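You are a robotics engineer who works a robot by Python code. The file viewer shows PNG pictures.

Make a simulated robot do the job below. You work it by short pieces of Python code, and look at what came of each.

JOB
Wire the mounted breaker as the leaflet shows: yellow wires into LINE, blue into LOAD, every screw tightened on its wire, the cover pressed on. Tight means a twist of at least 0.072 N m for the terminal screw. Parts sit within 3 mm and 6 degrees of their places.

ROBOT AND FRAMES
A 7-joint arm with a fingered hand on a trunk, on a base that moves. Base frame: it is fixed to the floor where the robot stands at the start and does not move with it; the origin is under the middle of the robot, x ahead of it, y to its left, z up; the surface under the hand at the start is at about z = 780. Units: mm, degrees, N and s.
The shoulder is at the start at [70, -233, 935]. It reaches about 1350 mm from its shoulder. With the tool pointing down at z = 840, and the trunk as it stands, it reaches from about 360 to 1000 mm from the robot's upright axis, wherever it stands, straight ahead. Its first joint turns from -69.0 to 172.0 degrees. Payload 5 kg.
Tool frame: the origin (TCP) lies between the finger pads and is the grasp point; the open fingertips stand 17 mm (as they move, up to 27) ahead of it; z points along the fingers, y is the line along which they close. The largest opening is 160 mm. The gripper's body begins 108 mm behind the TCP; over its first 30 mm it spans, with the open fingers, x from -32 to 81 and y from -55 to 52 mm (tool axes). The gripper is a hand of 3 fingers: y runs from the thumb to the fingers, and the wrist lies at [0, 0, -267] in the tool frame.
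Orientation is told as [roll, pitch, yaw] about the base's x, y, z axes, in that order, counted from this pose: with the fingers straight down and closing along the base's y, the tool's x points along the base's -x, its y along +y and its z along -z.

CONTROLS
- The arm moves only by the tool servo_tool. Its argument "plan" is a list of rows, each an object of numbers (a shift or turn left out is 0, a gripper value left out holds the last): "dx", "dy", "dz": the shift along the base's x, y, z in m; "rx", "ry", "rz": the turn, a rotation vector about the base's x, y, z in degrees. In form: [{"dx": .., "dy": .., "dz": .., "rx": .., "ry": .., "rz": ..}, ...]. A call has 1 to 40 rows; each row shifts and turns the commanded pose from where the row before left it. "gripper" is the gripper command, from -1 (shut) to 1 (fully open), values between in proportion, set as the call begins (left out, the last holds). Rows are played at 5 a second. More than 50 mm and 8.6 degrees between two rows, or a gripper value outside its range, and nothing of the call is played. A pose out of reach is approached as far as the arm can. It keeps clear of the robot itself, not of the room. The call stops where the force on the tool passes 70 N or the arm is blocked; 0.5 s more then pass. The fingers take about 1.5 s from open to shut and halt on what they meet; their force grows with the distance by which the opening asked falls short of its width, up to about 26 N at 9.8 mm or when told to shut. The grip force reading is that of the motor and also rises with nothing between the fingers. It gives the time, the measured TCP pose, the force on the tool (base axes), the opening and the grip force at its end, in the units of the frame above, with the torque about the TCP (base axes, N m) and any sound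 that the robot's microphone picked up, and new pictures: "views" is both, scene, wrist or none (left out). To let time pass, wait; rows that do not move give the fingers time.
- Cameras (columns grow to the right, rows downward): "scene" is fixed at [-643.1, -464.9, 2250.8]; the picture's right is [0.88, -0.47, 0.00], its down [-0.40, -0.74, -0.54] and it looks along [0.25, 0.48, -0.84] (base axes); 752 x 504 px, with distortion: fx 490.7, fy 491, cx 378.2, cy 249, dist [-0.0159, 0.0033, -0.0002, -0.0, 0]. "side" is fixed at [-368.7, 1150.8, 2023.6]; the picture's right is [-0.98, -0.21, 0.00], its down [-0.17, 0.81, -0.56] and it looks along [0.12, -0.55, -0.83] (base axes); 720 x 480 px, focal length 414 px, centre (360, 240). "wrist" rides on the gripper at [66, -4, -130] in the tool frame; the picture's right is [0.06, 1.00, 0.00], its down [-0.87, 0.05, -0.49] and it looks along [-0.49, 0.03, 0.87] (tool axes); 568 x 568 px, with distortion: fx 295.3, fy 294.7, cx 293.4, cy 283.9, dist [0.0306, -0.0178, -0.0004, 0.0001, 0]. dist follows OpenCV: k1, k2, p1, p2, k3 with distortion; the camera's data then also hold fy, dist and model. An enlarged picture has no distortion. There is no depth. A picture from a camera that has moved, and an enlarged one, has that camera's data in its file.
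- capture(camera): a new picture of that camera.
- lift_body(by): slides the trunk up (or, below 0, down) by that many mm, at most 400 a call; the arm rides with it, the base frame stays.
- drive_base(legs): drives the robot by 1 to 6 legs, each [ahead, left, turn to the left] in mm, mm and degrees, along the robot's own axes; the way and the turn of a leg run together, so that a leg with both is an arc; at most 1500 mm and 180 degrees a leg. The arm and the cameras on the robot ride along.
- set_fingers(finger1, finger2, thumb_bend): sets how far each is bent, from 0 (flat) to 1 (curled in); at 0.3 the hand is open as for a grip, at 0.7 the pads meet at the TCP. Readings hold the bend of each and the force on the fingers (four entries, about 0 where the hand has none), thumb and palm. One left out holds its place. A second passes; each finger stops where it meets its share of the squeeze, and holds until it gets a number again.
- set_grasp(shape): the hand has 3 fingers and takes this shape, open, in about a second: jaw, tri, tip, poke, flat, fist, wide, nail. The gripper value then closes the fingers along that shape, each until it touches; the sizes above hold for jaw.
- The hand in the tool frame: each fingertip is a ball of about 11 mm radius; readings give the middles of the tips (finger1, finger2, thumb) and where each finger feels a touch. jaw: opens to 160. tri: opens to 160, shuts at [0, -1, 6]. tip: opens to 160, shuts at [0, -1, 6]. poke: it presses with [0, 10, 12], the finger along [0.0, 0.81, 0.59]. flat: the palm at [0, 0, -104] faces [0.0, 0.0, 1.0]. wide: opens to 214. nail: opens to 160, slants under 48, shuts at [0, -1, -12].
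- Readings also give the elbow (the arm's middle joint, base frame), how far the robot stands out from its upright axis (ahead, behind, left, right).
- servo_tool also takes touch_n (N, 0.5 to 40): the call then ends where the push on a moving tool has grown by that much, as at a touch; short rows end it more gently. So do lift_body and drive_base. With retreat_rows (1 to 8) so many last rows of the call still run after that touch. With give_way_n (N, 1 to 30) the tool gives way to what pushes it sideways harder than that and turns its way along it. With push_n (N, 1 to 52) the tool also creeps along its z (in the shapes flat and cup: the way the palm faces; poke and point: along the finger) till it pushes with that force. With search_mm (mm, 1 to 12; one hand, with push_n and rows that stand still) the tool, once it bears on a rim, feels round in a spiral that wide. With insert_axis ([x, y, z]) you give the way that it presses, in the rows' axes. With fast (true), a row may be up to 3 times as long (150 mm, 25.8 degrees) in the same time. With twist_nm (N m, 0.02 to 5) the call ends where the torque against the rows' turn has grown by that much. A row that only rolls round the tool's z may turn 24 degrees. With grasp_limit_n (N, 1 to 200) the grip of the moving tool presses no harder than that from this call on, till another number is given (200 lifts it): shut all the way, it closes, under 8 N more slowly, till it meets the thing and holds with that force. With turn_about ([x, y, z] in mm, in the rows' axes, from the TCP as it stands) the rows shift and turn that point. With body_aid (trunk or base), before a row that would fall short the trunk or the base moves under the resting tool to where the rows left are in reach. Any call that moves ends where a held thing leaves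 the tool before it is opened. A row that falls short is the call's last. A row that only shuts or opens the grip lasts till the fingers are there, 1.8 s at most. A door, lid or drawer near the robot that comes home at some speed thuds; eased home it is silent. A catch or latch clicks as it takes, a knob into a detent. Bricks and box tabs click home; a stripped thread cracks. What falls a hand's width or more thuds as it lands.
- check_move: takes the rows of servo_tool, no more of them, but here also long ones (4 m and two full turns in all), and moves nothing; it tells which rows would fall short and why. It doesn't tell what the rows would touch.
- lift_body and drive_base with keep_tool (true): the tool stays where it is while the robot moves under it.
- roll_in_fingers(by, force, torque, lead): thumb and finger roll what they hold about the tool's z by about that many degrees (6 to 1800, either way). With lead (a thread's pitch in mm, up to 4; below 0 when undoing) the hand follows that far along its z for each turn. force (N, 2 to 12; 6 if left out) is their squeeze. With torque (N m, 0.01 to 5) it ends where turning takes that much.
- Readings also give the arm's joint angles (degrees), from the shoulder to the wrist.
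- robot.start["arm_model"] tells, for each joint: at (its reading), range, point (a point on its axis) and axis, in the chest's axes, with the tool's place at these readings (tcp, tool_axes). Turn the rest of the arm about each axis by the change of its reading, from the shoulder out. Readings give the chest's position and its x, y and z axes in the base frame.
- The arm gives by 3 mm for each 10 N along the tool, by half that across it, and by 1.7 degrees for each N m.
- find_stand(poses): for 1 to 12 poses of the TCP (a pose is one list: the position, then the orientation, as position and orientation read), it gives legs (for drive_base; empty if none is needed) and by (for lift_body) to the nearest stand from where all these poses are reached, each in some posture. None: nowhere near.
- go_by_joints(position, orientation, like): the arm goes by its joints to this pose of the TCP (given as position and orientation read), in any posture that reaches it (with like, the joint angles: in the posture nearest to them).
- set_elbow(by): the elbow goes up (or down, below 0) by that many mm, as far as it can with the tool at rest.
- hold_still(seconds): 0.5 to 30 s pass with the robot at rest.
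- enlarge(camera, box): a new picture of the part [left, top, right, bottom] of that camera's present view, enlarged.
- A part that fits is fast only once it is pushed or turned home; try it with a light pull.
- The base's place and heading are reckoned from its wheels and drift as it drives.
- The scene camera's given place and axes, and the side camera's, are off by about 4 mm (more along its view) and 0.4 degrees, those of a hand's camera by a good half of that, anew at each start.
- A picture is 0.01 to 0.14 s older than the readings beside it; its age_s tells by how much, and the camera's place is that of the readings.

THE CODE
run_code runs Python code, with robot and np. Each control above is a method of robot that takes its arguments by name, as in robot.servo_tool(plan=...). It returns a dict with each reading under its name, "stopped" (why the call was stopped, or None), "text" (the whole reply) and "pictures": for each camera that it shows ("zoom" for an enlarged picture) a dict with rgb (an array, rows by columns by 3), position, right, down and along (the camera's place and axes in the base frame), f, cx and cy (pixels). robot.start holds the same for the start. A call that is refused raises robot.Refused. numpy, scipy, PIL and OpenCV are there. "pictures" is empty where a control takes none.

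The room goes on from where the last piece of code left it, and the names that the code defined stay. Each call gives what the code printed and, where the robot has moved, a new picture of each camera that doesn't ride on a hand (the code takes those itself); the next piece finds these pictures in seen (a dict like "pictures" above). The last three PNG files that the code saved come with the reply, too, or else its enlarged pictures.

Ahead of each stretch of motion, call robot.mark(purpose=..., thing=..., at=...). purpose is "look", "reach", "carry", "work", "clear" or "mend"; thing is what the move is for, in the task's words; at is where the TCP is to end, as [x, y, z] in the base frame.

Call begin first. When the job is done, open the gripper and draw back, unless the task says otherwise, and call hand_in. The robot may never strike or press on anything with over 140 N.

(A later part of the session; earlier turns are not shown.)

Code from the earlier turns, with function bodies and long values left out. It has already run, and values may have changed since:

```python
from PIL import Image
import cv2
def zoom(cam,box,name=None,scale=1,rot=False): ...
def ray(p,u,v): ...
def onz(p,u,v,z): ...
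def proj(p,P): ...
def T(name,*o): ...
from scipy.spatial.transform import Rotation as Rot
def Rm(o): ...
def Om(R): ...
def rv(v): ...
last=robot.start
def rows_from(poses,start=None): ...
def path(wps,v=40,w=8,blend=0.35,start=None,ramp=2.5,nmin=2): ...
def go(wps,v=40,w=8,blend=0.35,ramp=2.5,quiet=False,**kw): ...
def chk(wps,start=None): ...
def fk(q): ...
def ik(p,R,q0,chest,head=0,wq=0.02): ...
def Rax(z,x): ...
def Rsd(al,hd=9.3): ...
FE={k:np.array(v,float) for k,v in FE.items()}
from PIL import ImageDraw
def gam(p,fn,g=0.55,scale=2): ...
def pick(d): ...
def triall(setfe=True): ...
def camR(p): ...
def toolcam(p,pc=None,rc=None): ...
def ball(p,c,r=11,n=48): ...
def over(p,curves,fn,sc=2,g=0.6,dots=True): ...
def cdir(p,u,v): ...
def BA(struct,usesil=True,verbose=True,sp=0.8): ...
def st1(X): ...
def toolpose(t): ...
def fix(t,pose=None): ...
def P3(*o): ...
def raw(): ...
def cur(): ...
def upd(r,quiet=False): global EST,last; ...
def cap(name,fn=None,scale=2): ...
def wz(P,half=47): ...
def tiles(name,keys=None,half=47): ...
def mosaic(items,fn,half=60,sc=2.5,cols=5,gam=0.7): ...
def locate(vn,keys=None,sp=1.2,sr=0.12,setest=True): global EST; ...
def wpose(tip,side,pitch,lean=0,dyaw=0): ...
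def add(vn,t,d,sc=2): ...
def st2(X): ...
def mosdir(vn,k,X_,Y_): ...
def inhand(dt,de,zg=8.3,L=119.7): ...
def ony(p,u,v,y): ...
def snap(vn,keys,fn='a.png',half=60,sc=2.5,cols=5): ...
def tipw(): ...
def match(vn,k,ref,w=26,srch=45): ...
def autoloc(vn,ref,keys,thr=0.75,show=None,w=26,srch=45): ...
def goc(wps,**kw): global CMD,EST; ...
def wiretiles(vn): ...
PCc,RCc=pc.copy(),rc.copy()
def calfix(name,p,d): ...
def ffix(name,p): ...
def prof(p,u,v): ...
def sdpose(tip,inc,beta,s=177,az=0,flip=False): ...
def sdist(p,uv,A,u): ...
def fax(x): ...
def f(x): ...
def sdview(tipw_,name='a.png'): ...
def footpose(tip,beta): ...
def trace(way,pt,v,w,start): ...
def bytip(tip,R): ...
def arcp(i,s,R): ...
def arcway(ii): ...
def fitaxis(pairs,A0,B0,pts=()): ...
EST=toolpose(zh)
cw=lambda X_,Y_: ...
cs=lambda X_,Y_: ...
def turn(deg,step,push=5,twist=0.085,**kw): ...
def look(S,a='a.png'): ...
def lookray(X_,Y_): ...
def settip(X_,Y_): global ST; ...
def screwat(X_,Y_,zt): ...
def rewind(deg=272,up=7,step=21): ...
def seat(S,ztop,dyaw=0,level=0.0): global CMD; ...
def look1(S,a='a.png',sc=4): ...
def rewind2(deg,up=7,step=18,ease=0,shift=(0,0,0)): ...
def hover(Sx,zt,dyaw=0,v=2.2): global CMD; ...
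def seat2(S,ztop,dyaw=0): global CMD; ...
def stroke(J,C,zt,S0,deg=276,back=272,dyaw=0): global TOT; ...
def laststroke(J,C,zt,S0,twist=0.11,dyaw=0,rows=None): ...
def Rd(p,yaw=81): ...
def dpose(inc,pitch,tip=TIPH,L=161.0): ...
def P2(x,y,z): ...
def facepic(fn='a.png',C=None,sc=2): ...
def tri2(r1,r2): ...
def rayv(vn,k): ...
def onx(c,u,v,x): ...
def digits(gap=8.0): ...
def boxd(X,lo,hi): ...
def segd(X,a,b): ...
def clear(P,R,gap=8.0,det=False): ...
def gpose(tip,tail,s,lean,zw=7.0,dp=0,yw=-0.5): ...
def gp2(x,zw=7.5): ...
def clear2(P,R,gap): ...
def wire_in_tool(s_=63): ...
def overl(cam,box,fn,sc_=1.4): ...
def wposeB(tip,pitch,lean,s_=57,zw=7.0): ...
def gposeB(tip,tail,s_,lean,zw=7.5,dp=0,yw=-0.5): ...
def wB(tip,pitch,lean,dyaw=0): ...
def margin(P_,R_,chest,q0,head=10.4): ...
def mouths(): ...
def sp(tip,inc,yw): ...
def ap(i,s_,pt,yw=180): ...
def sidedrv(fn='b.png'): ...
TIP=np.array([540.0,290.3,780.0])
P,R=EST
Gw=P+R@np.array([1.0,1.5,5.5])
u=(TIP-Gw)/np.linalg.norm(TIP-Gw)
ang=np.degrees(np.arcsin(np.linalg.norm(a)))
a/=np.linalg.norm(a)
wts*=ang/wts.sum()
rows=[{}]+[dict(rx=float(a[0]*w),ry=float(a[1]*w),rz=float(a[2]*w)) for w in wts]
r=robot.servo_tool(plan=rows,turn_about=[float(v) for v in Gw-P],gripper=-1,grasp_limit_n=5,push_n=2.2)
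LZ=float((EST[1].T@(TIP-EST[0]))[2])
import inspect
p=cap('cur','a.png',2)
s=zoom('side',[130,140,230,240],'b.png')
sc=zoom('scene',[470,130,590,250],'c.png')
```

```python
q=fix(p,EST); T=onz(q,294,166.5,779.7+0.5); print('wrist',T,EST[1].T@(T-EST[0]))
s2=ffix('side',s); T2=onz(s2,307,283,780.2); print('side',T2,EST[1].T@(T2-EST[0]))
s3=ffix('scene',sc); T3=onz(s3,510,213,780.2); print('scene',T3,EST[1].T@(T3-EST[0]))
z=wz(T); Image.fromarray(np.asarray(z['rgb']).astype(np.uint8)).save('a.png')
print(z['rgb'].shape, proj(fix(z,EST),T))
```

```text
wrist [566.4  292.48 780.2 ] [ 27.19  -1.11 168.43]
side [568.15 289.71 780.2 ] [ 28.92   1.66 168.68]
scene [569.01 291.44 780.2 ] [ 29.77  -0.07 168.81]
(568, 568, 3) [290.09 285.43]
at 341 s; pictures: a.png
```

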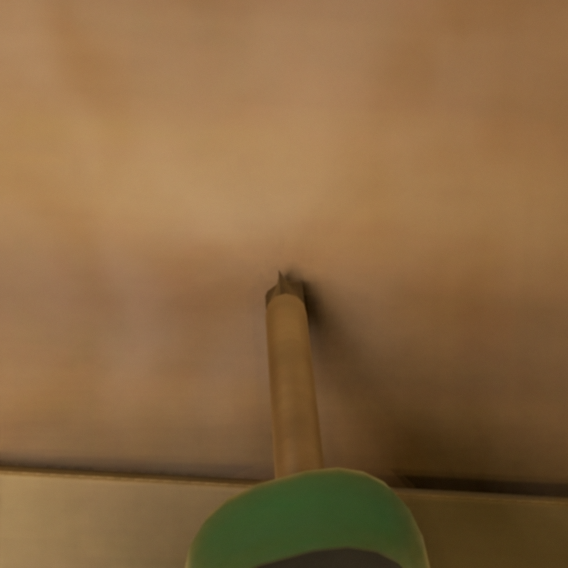

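```python
def crop(z,u,v,k,n=750,g=0.6):
    M=np.array([[k,0,n/2-k*u],[0,k,n/2-k*v]],float)
    c=cv2.warpAffine(np.asarray(z['rgb']).astype(np.uint8),M,(n,n),flags=cv2.INTER_CUBIC); return Image.fromarray((255*(c/255.)**g).astype(np.uint8))
zs=[wz(T) for i in range(6)]
zm=dict(zs[0]); zm['rgb']=np.mean([np.asarray(a['rgb']).astype(float) for a in zs],0)
im1=crop(zm,285,290,9)
u,v=proj(ffix('side',robot.capture(camera='side')['pictures']['side']),T2); print(u,v)
sz=zoom('side',[u-20,v-25,u+20,v+15]); print(sz['rgb'].shape)
uu,vv=proj(ffix('side',sz),T2); im2=crop(sz,uu,vv-20,5)
o=Image.new('RGB',(1500,750));o.paste(im1,(0,0));o.paste(im2,(750,0));o.save('a.png')
# handle axis overlay
hz=zoom('wrist',[200,150,400,350]); hz['tcp']=raw(); tq=toolcam(hz,PCc,RCc)
im=Image.fromarray((255*(np.asarray(hz['rgb'])/255.)**0.55).astype(np.uint8)).resize((1136,1136),Image.BICUBIC); d=ImageDraw.Draw(im)
G0=np.array([4.9,3.0,6.0]); S0=np.array([28.5,-0.3,168.6]); ax=(S0-G0)/np.linalg.norm(S0-G0)
e1=np.cross([0,1,0],ax);e1/=np.linalg.norm(e1);e2=np.cross(ax,e1)
for s_,r_ in((0,14.0),(-35,14),(50,11.5),(150,3.1)):
    for t in np.linspace(0,2*np.pi,36,endpoint=False):
        x,y=(proj(tq,G0+ax*s_+r_*(e1*np.cos(t)+e2*np.sin(t)))+.5)*2-.5; d.ellipse([x-2,y-2,x+2,y+2],fill=(255,0,255))
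im.save('b.png')
```

```text
168.9429577464789 198.95503018108658
(480, 720, 3)
at 341 s; pictures: a.png, b.png
```

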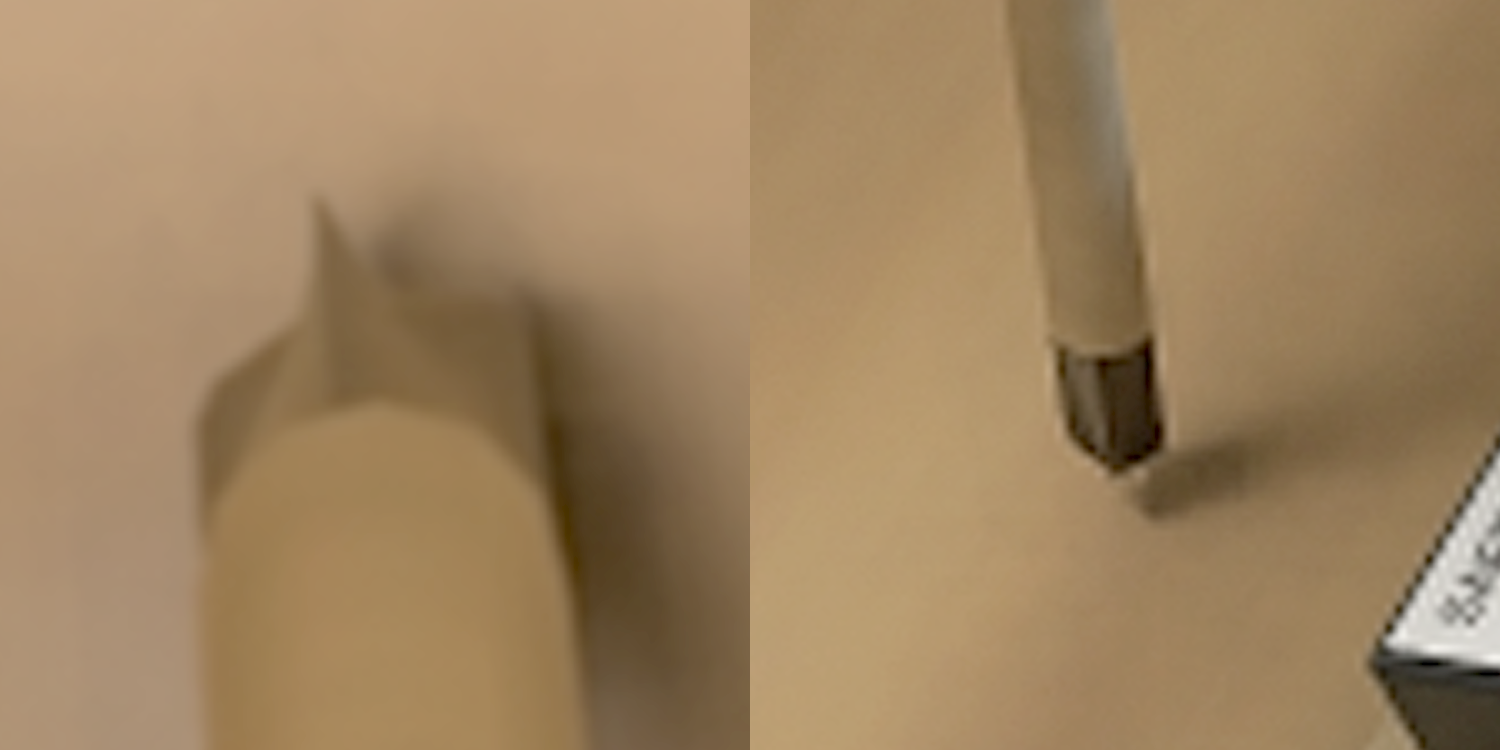

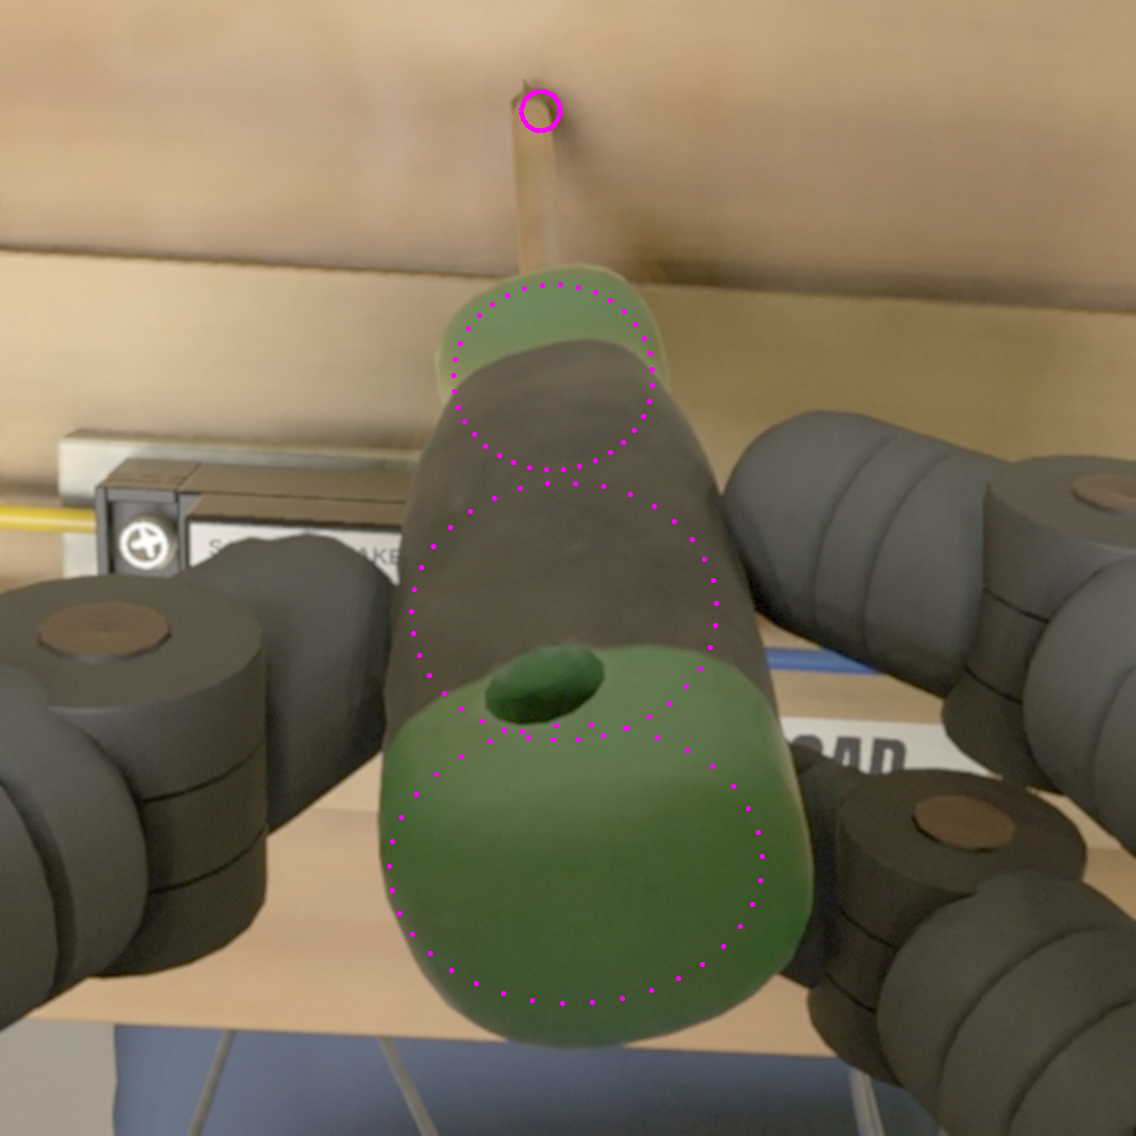

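```python
qz=fix(zm,EST)
def zp(X,Y): return 285+(X-375)/9,290+(Y-375)/9
J=onz(qz,*zp(378,568),779.7+14.5*np.cos(np.radians(18.4))); Jt=EST[1].T@(J-EST[0]); print('junction',J,Jt)
GRIP=np.array([4.5,2.0,6.0]); ax=(Jt-GRIP)/np.linalg.norm(Jt-GRIP); ST=Jt+14.5*ax; LZ=ST[2]; print('ST',ST,'tipw',EST[0]+EST[1]@ST,'lean',np.degrees(np.arctan2(ax[:2],ax[2])))
tq=toolcam(zm,PCc,RCc)
def onpl(tq,u,v,P,n):
    o,d=ray(tq,u,v); return o+d*((P-o)@n)/(d@n)
Pb=ST-ax*3.5
B=[onpl(tq,*zp(*b),Pb,ax) for b in ((318,195),(533,288),(198,410))]
for b in B: print(b-Pb, np.linalg.norm(b-Pb), np.degrees(np.arctan2(*(b-Pb)[[1,0]])))
e=B[1]-B[2]; print('lr',np.degrees(np.arctan2(e[1],e[0]))-90); e=B[0]-(B[1]+B[2])/2; print('front',np.degrees(np.arctan2(e[1],e[0])))
Image.new('RGB',(8,8)).save('a.png')
```

```text
junction [562.54 293.06 793.46] [ 25.34  -1.72 154.74]
ST [ 27.35  -2.08 169.1 ] tipw [566.66 293.46 779.56] lean [ 7.98 -1.43]
[ 2.93 -1.07 -0.44] 3.154588044062939 -20.0845879594428
[ 1.62  2.77 -0.16] 3.2081472783040454 59.730950940665274
[-0.78 -2.96  0.04] 3.061809149439142 -104.75793974407323
lr -22.69119962281431
front -21.20363274223818
at 341 s; pictures: a.png
```

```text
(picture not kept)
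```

```python
th=np.radians(-21.7); Dt=Rax(ax,[np.cos(th),np.sin(th),0]); a_=np.radians(90.36); Dw=Rax([0,0,-1],[np.cos(a_),np.sin(a_),0]); Rs=Dw@Dt.T; print(Om(Rs))
def slerp(A,B,t): return Rot.from_rotvec(Rot.from_matrix(B@A.T).as_rotvec()*t).as_matrix()@A
R0=EST[1]; S=FE['SDf'].copy()
wps=[bytip([562,291,815],slerp(R0,Rs,0.12)),bytip([540,286,850],slerp(R0,Rs,0.55)),bytip([497,288,848],Rs),bytip([S[0],S[1]-0.8,832],Rs)]
for w_ in wps: print(w_[0],Om(w_[1]))
r=chk(wps,EST)
```

```text
[   1.43   -7.97 -111.55]
[515.06 285.25 979.65] [-0.84  1.72  8.18]
[ 514.59  275.8  1019.11] [-3.06  8.88 37.3 ]
[ 493.67  285.41 1019.26] [-1.25 16.52 68.38]
[ 491.33  288.16 1003.26] [-1.25 16.52 68.38]
every row is in reach
fingertips at the last pose, as now bent (base frame): [[522.0, 290.0, 995.0], [503.0, 266.0, 1000.0], [472.0, 294.0, 998.0]]
at 341 s; pictures: scene, side
```

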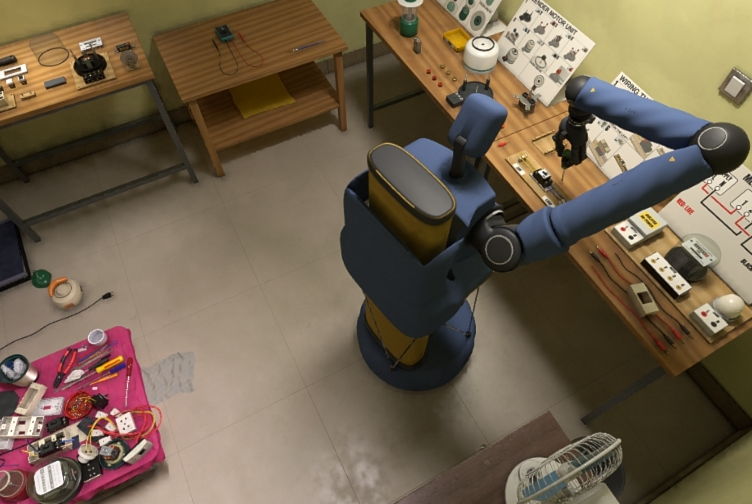

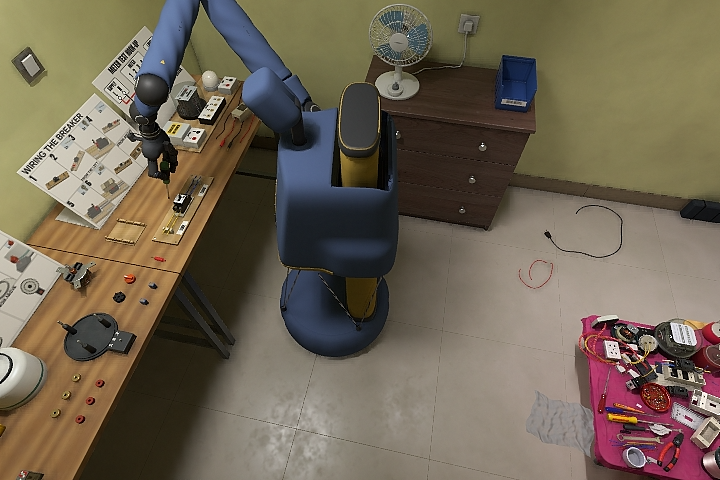

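```python
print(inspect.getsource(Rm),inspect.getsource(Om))
R0=np.diag([-1.,1,-1]); print(Om(EST[1]),Om(Rs))
import types,dis
mine={'p','s','sc','q','T','T2','T3','s2','s3','z','zs','zm','im1','im2','u','v','sz','uu','vv','o','hz','tq','im','d','G0','S0','ax','e1','e2','x','y','qz','zp','J','Jt','onpl','Pb','B','e','th','Dt','Dw','Rs','a_','slerp','S','wps','r','crop','f','n','t','b'}
def gl(co):
    out={i.argval for i in dis.get_instructions(co) if i.opname=='LOAD_GLOBAL'}
    for c in co.co_consts:
        if isinstance(c,types.CodeType): out|=gl(c)
    return out
for n_,f_ in list(globals().items()):
    if isinstance(f_,types.FunctionType) and f_.__globals__ is globals():
        k_=gl(f_.__code__)&mine
        if k_: print(n_,k_)
Image.new('RGB',(8,8)).save('a.png')
```

```text
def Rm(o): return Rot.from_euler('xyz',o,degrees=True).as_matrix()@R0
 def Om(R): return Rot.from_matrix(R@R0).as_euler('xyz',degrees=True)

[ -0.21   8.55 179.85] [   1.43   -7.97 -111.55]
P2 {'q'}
at 341 s; pictures: a.png
```

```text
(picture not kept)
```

```python
robot.mark(purpose='carry',thing='screwdriver',at=[float(v) for v in wps[-1][0]])
CMD=EST
r=goc(wps,v=22,w=8,blend=0.4,ramp=2.5)
print(r['fingertips'],r['finger forces'],r['joint angles'])
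print('tip',EST[0]+EST[1]@ST)
z,s=look(FE['SDf'])
```

```text
stopped=None | clock=343.9 | position=[492.5, 288.4, 1003.8] | orientation=[1.4, -8.2, -111.3] | force=[0.5, 0.1, -0.5] | torque=[-0.01, -0.02, -0.01] | grip_width=22.0 | gripper_force=5.2 | joint angles=[148.7, 21.4, -117.2, 121.5, -68.4, 48.0, -146.3]
   est [ 491.76  288.46 1003.92] [   1.52   -8.09 -111.39] cam-tcp [-1.48  0.13  0.23]
[[14.4, 26.8, 7.4], [-14.8, 19.0, 6.2], [0.3, -22.0, 4.9]] [3.8, 1.1, 0.1, 0.1, 3.9, 0.1] [148.7, 21.4, -117.2, 121.5, -68.4, 48.0, -146.3]
tip [495.19 290.64 832.66]
predicted junction px [409. 603.]
at 344 s; pictures: scene, side, a.png
```

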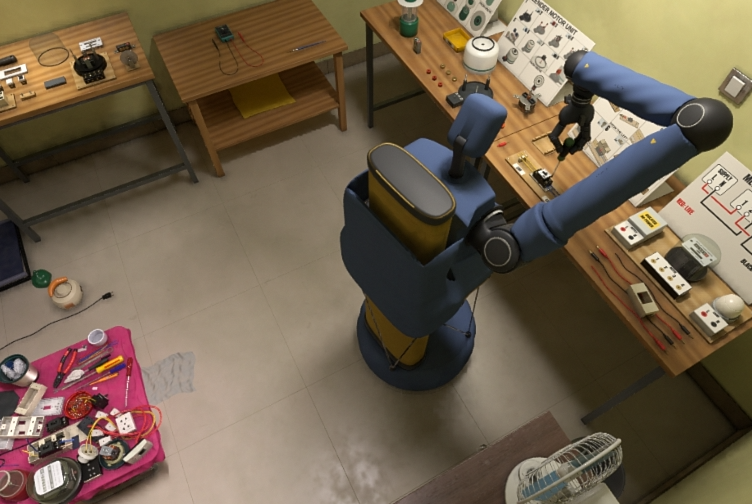

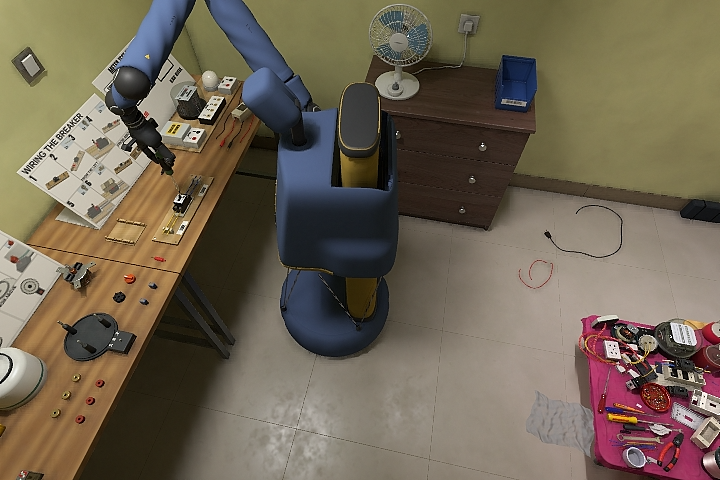

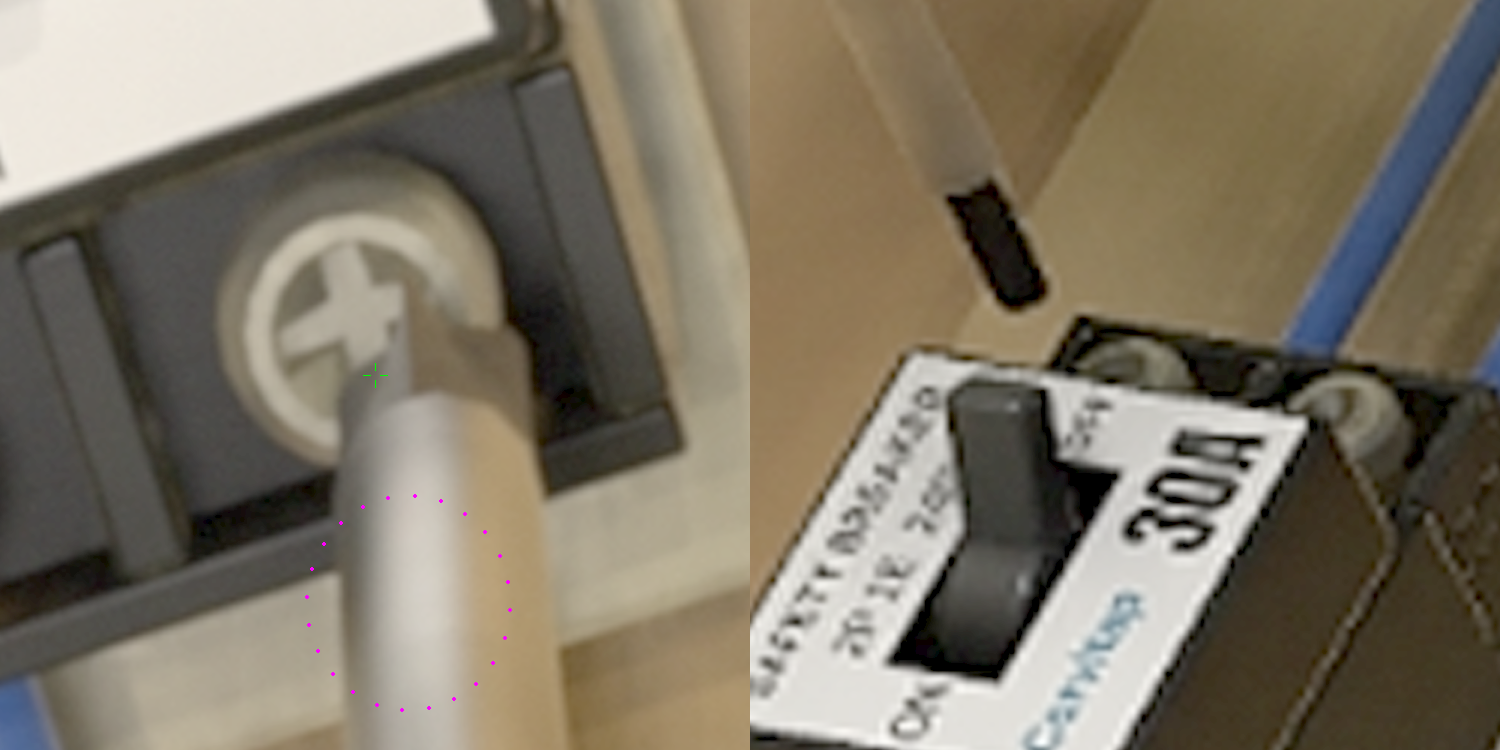

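```python
settip(444,491); Sx=screwat(353,322,825.7); print(Sx)
robot.mark(purpose='work',thing='far LOAD terminal screw',at=[float(v) for v in bytip(Sx-[0,0,3],EST[1])[0]])
dep=seat2(Sx,825.7)
print(last['fingertips'],last['finger forces'],last['force'],EST[0]+EST[1]@ST)
z,s=look(FE['SDf'])
```

```text
ST [ 30.96  -1.13 169.1 ] tip [497.38 293.62 832.17]
[494.49 293.34 825.7 ]
stopped=None | clock=346.1 | position=[489.6, 287.3, 989.3] | orientation=[1.4, -8.1, -111.4] | force=[-0.6, -0.2, -0.3] | torque=[-0.01, -0.02, 0.0] | grip_width=22.1 | gripper_force=5.4 | joint angles=[147.7, 21.7, -116.9, 122.7, -67.8, 46.6, -144.8]
   est [489.16 287.32 990.09] [   1.53   -7.99 -111.41] cam-tcp [-0.89  0.03  1.58]
seated depth 7.3
[[14.4, 26.8, 7.4], [-14.8, 19.0, 6.2], [0.3, -20.8, 5.3]] [4.2, 0.5, 0.0, 0.0, 3.9, 0.0] [-0.6, -0.2, -0.3] [494.92 292.76 818.36]
predicted junction px [372. 415.]
at 346 s; pictures: scene, side, a.png
```

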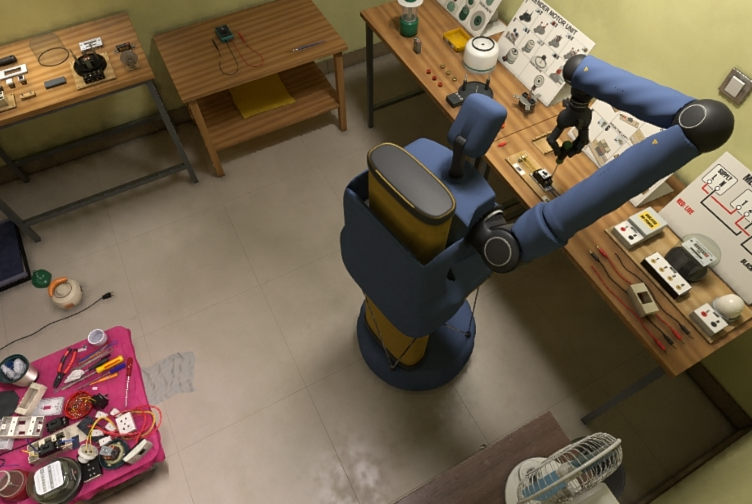

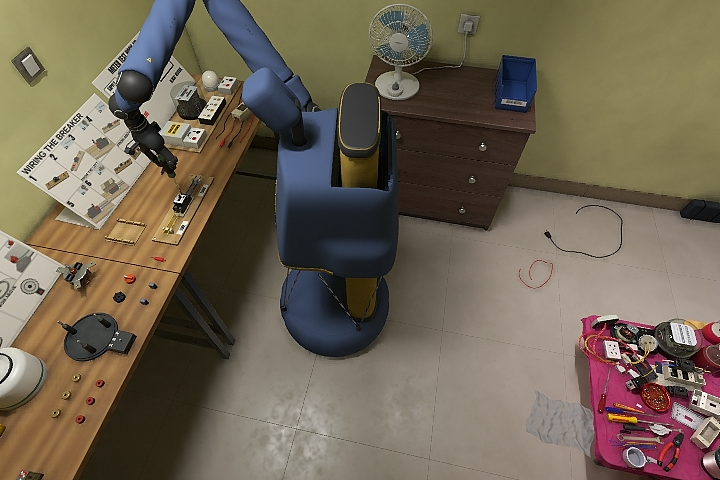

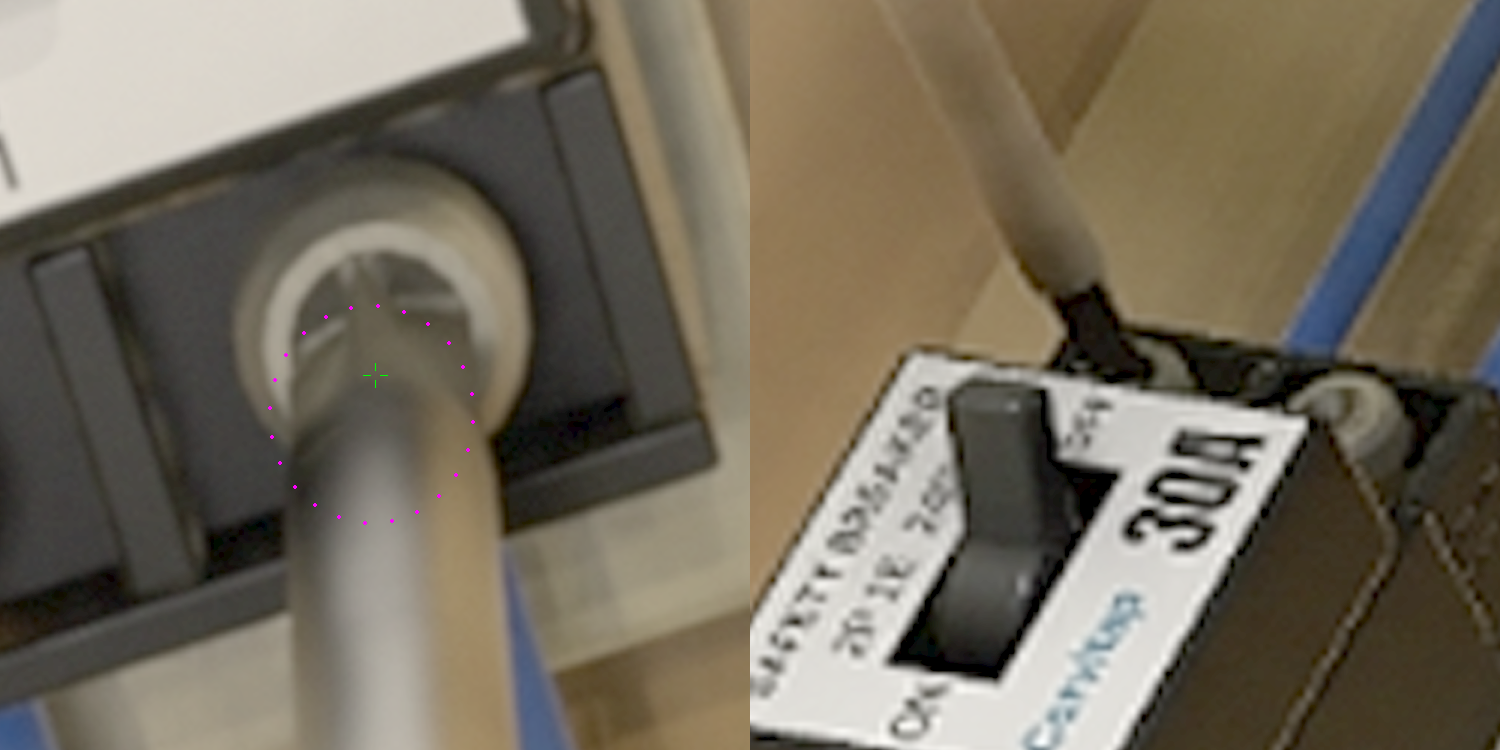

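```python
S=FE['SDf']
def sp(P): return (proj(s,P)-proj(s,S))*6+375+np.array([750,0])
for P in (S,S+[0,0,10],S+[10,0,0],S+[0,10,0],FE['SDn'],np.array([497.38,293.62,832.17]),np.array([497.38,293.62,832.17+14.5]),EST[0]+EST[1]@ST+[0,0,14.5]): print(P,sp(P))
hz=zoom('wrist',[200,150,400,350]); hz['tcp']=raw()
Image.fromarray((255*(np.asarray(hz['rgb'])/255.)**0.55).astype(np.uint8)).resize((1136,1136),Image.BICUBIC).save('b.png')
r=robot.hold_still(seconds=0.5); print(r['force'],r['finger forces'],r['torque'])
```

```text
[494.66 291.55 825.7 ] [1125.  375.]
[494.66 291.55 835.7 ] [1079.9   291.73]
[504.66 291.55 825.7 ] [1006.93  354.73]
[494.66 301.55 825.7 ] [1068.6  470.6]
[476.7  291.52 825.7 ] [1337.65  411.19]
[497.38 293.62 832.17] [1051.92  335.46]
[497.38 293.62 846.67] [985.54 213.64]
[494.92 292.76 832.86] [1082.8   326.47]
[0.4, 0.1, 1.2] [4.3, 0.6, 0.0, 0.0, 4.1, 0.1] [0.0, 0.01, -0.02]
at 347 s; pictures: scene, side, b.png
```

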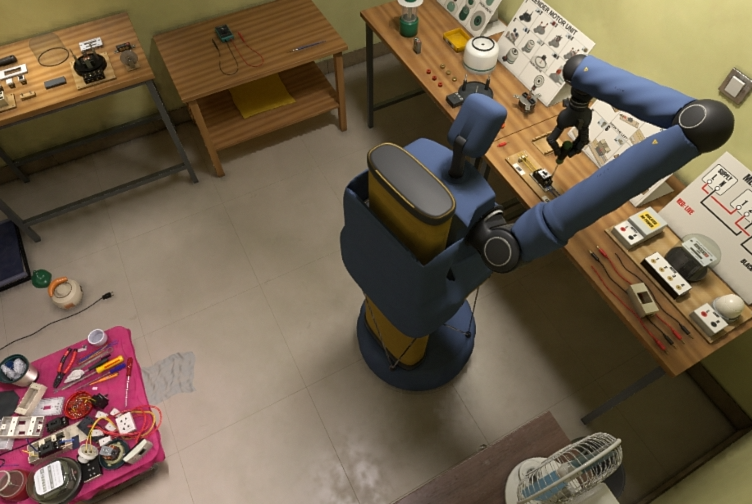

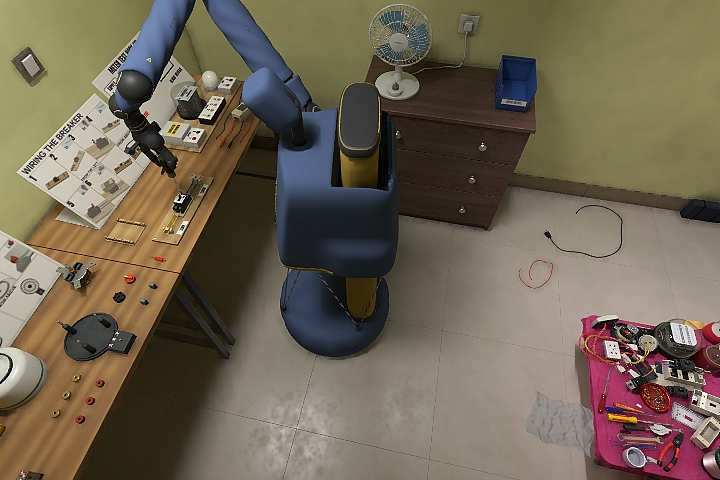

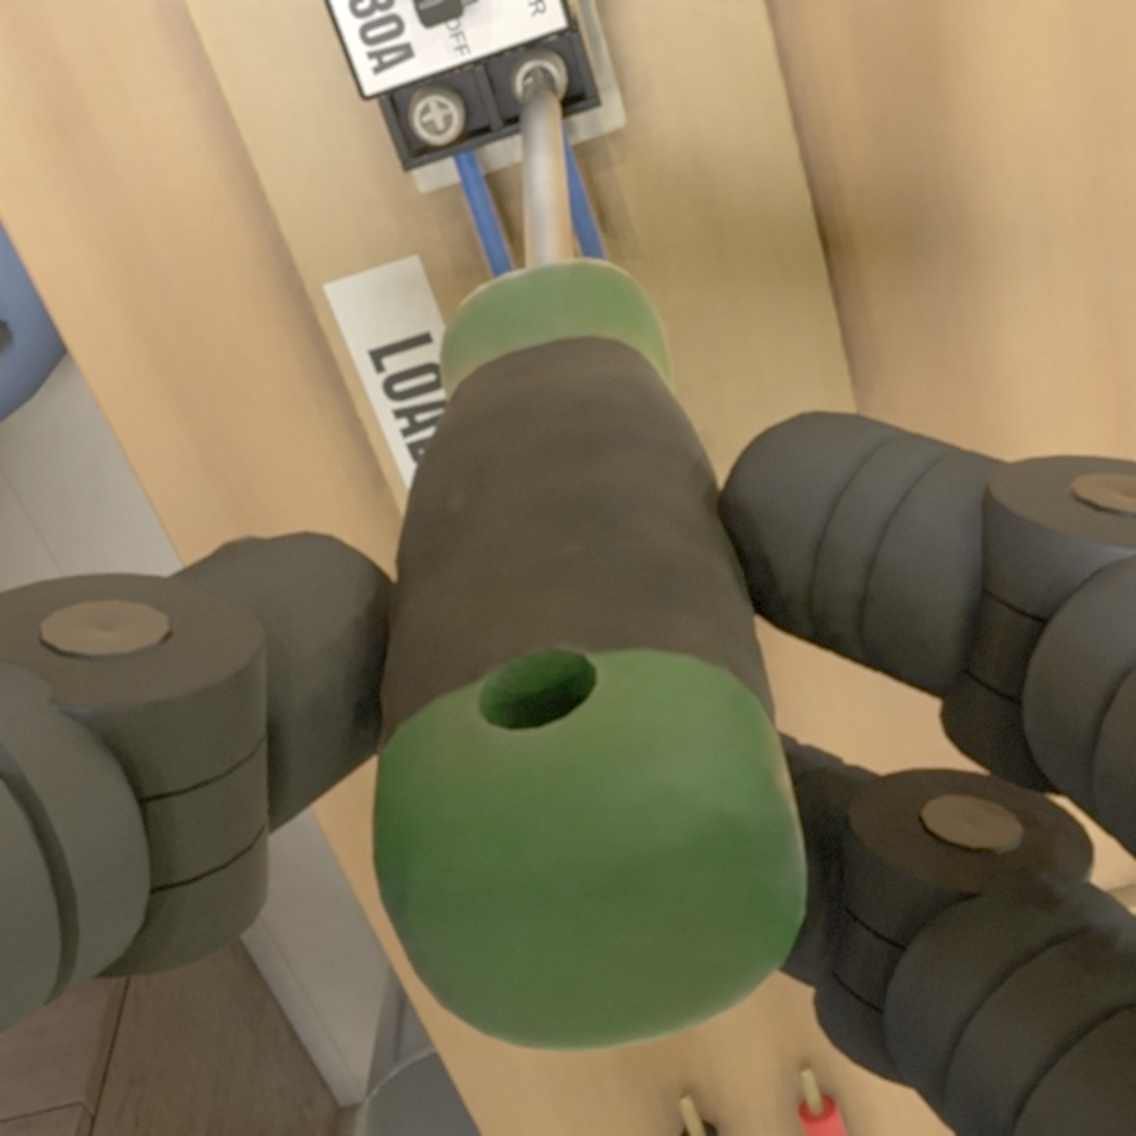

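```python
LZ=165.3
settip(390,485); Sx=screwat(378,335,825.7); print('screw',Sx)
Gw=EST[0]+EST[1]@GRIP; Tw=EST[0]+EST[1]@ST; print('grip',Gw,'tip',Tw)
Ld=np.linalg.norm(ST-GRIP)
Rt=Rm([0,1.0,Om(EST[1])[2]]); Gt=np.array([Sx[0],Sx[1],Tw[2]+Ld])
rows=path([(Gt-Rt@GRIP,Rt)],v=3,w=1.5,start=EST,ramp=1.5); print(len(rows),Gt-Gw)
robot.mark(purpose='work',thing='screwdriver in far LOAD terminal screw',at=[float(v) for v in Gt-Rt@GRIP])
r=robot.servo_tool(plan=rows,push_n=2.5,insert_axis=[0,0,-1]); upd(r); print(r['fingertips'],r['finger forces'],r['force'])
ST=np.array([GRIP[0]-2,0,GRIP[2]+Ld]); LZ=ST[2]
z,s=look(FE['SDf'])
p=cap('cur','b.png',2)
```

```text
ST [ 29.48  -0.43 165.3 ] tip [495.14 291.67 822.34]
screw [495.11 292.66 825.7 ]
grip [492.49 289.91 983.58] tip [495.14 291.67 822.34]
8 [2.62 2.76 0.03]
stopped=None | clock=348.7 | position=[491.7, 288.9, 988.1] | orientation=[-0.1, 1.0, -111.3] | force=[-0.7, -0.7, 1.1] | torque=[-0.01, 0.04, -0.01] | grip_width=22.4 | gripper_force=5.2 | joint angles=[146.4, 28.4, -114.6, 125.8, -63.3, 41.5, -141.3]
   est [491.35 289.07 988.66] [  -0.08    0.94 -111.36] cam-tcp [-0.7   0.34  1.13]
[[14.5, 27.2, 6.5], [-15.6, 18.5, 4.9], [0.3, -20.8, 5.3]] [3.6, 0.9, 0.0, 0.1, 4.5, 0.0] [-0.7, -0.7, 1.1]
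predicted junction px [311. 387.]
at 349 s; pictures: scene, side, a.png, b.png
```

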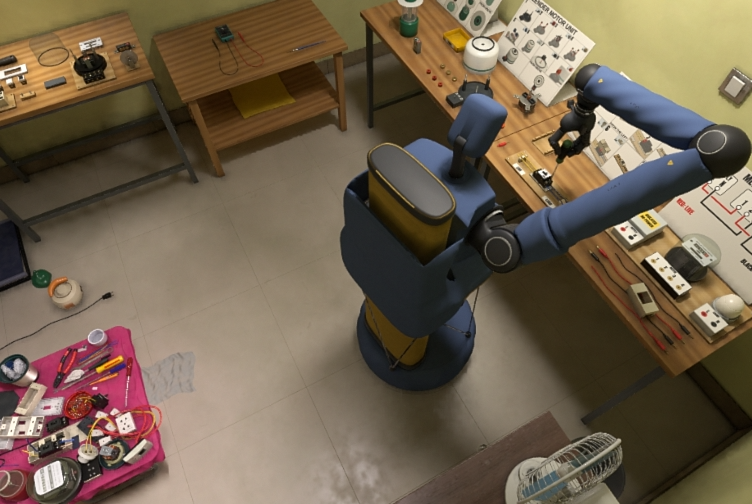

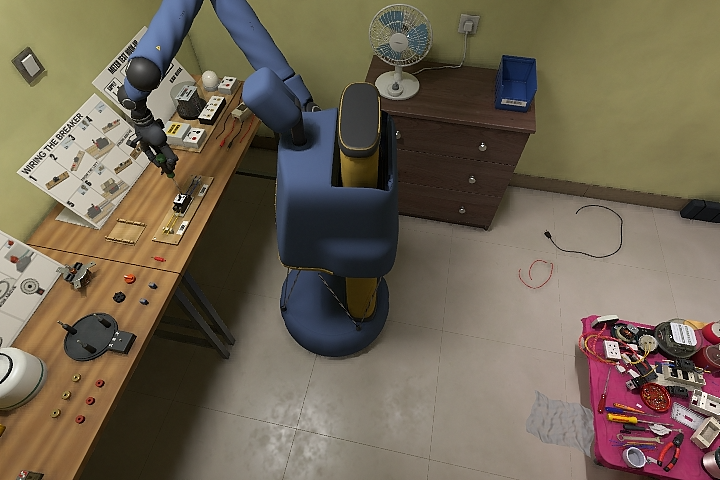

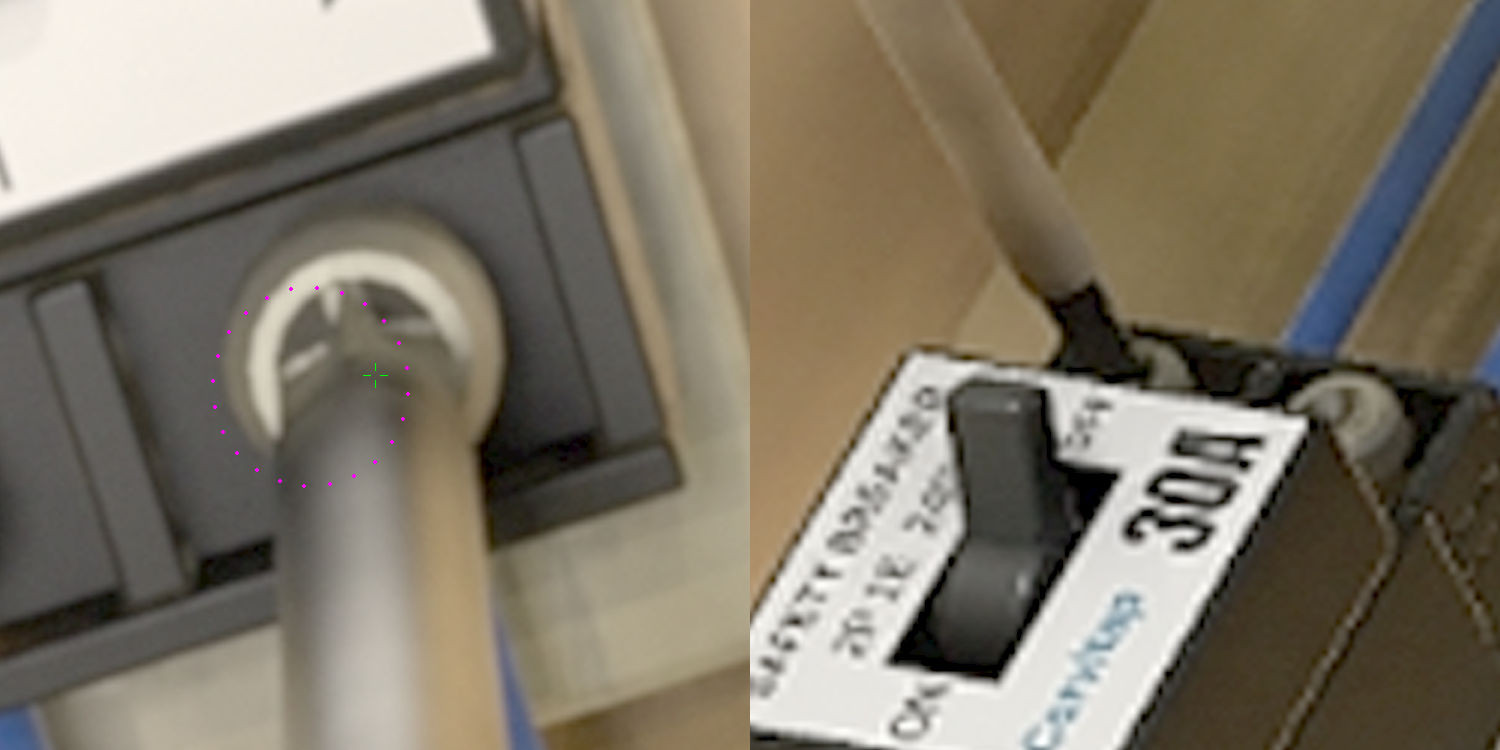

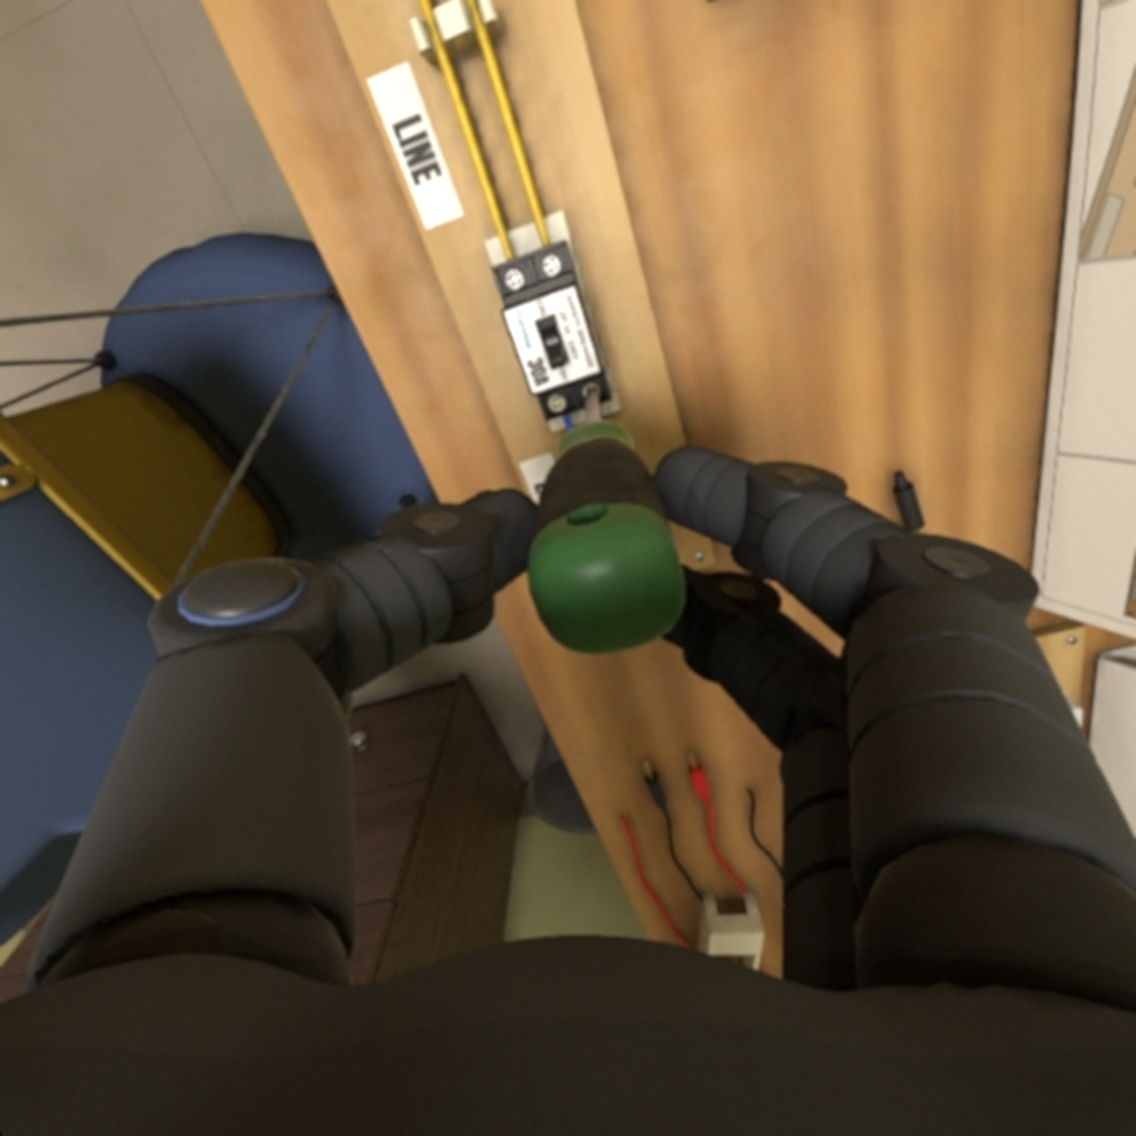

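```python
r=robot.servo_tool(plan=[{}]*4,gripper=-1,grasp_limit_n=19); upd(r); print(r['fingertips'],r['finger forces'],r['force'],r['torque'],r['bend'])
z,s=look(FE['SDf'])
hz=zoom('wrist',[200,150,400,350]); hz['tcp']=raw()
Image.fromarray((255*(np.asarray(hz['rgb'])/255.)**0.55).astype(np.uint8)).resize((1136,1136),Image.BICUBIC).save('b.png')
```

```text
stopped=None | clock=349.6 | position=[491.2, 289.5, 988.8] | orientation=[-0.1, 1.0, -111.3] | force=[0.2, -0.7, -0.3] | torque=[-0.05, 0.02, -0.01] | grip_width=22.5 | gripper_force=19.0 | joint angles=[146.4, 28.4, -114.5, 126.0, -63.2, 41.4, -141.2]
   est [490.77 290.   988.48] [  -0.13    1.   -111.35] cam-tcp [-0.85  0.99 -0.64]
[[15.0, 26.4, 5.8], [-15.5, 15.6, 4.2], [0.0, -19.8, 4.1]] [10.5, 4.7, 0.0, 0.0, 15.0, 0.0] [0.2, -0.7, -0.3] [-0.05, 0.02, -0.01] [0.62, 0.68, 0.65]
predicted junction px [281. 359.]
at 350 s; pictures: scene, side, a.png, b.png
```

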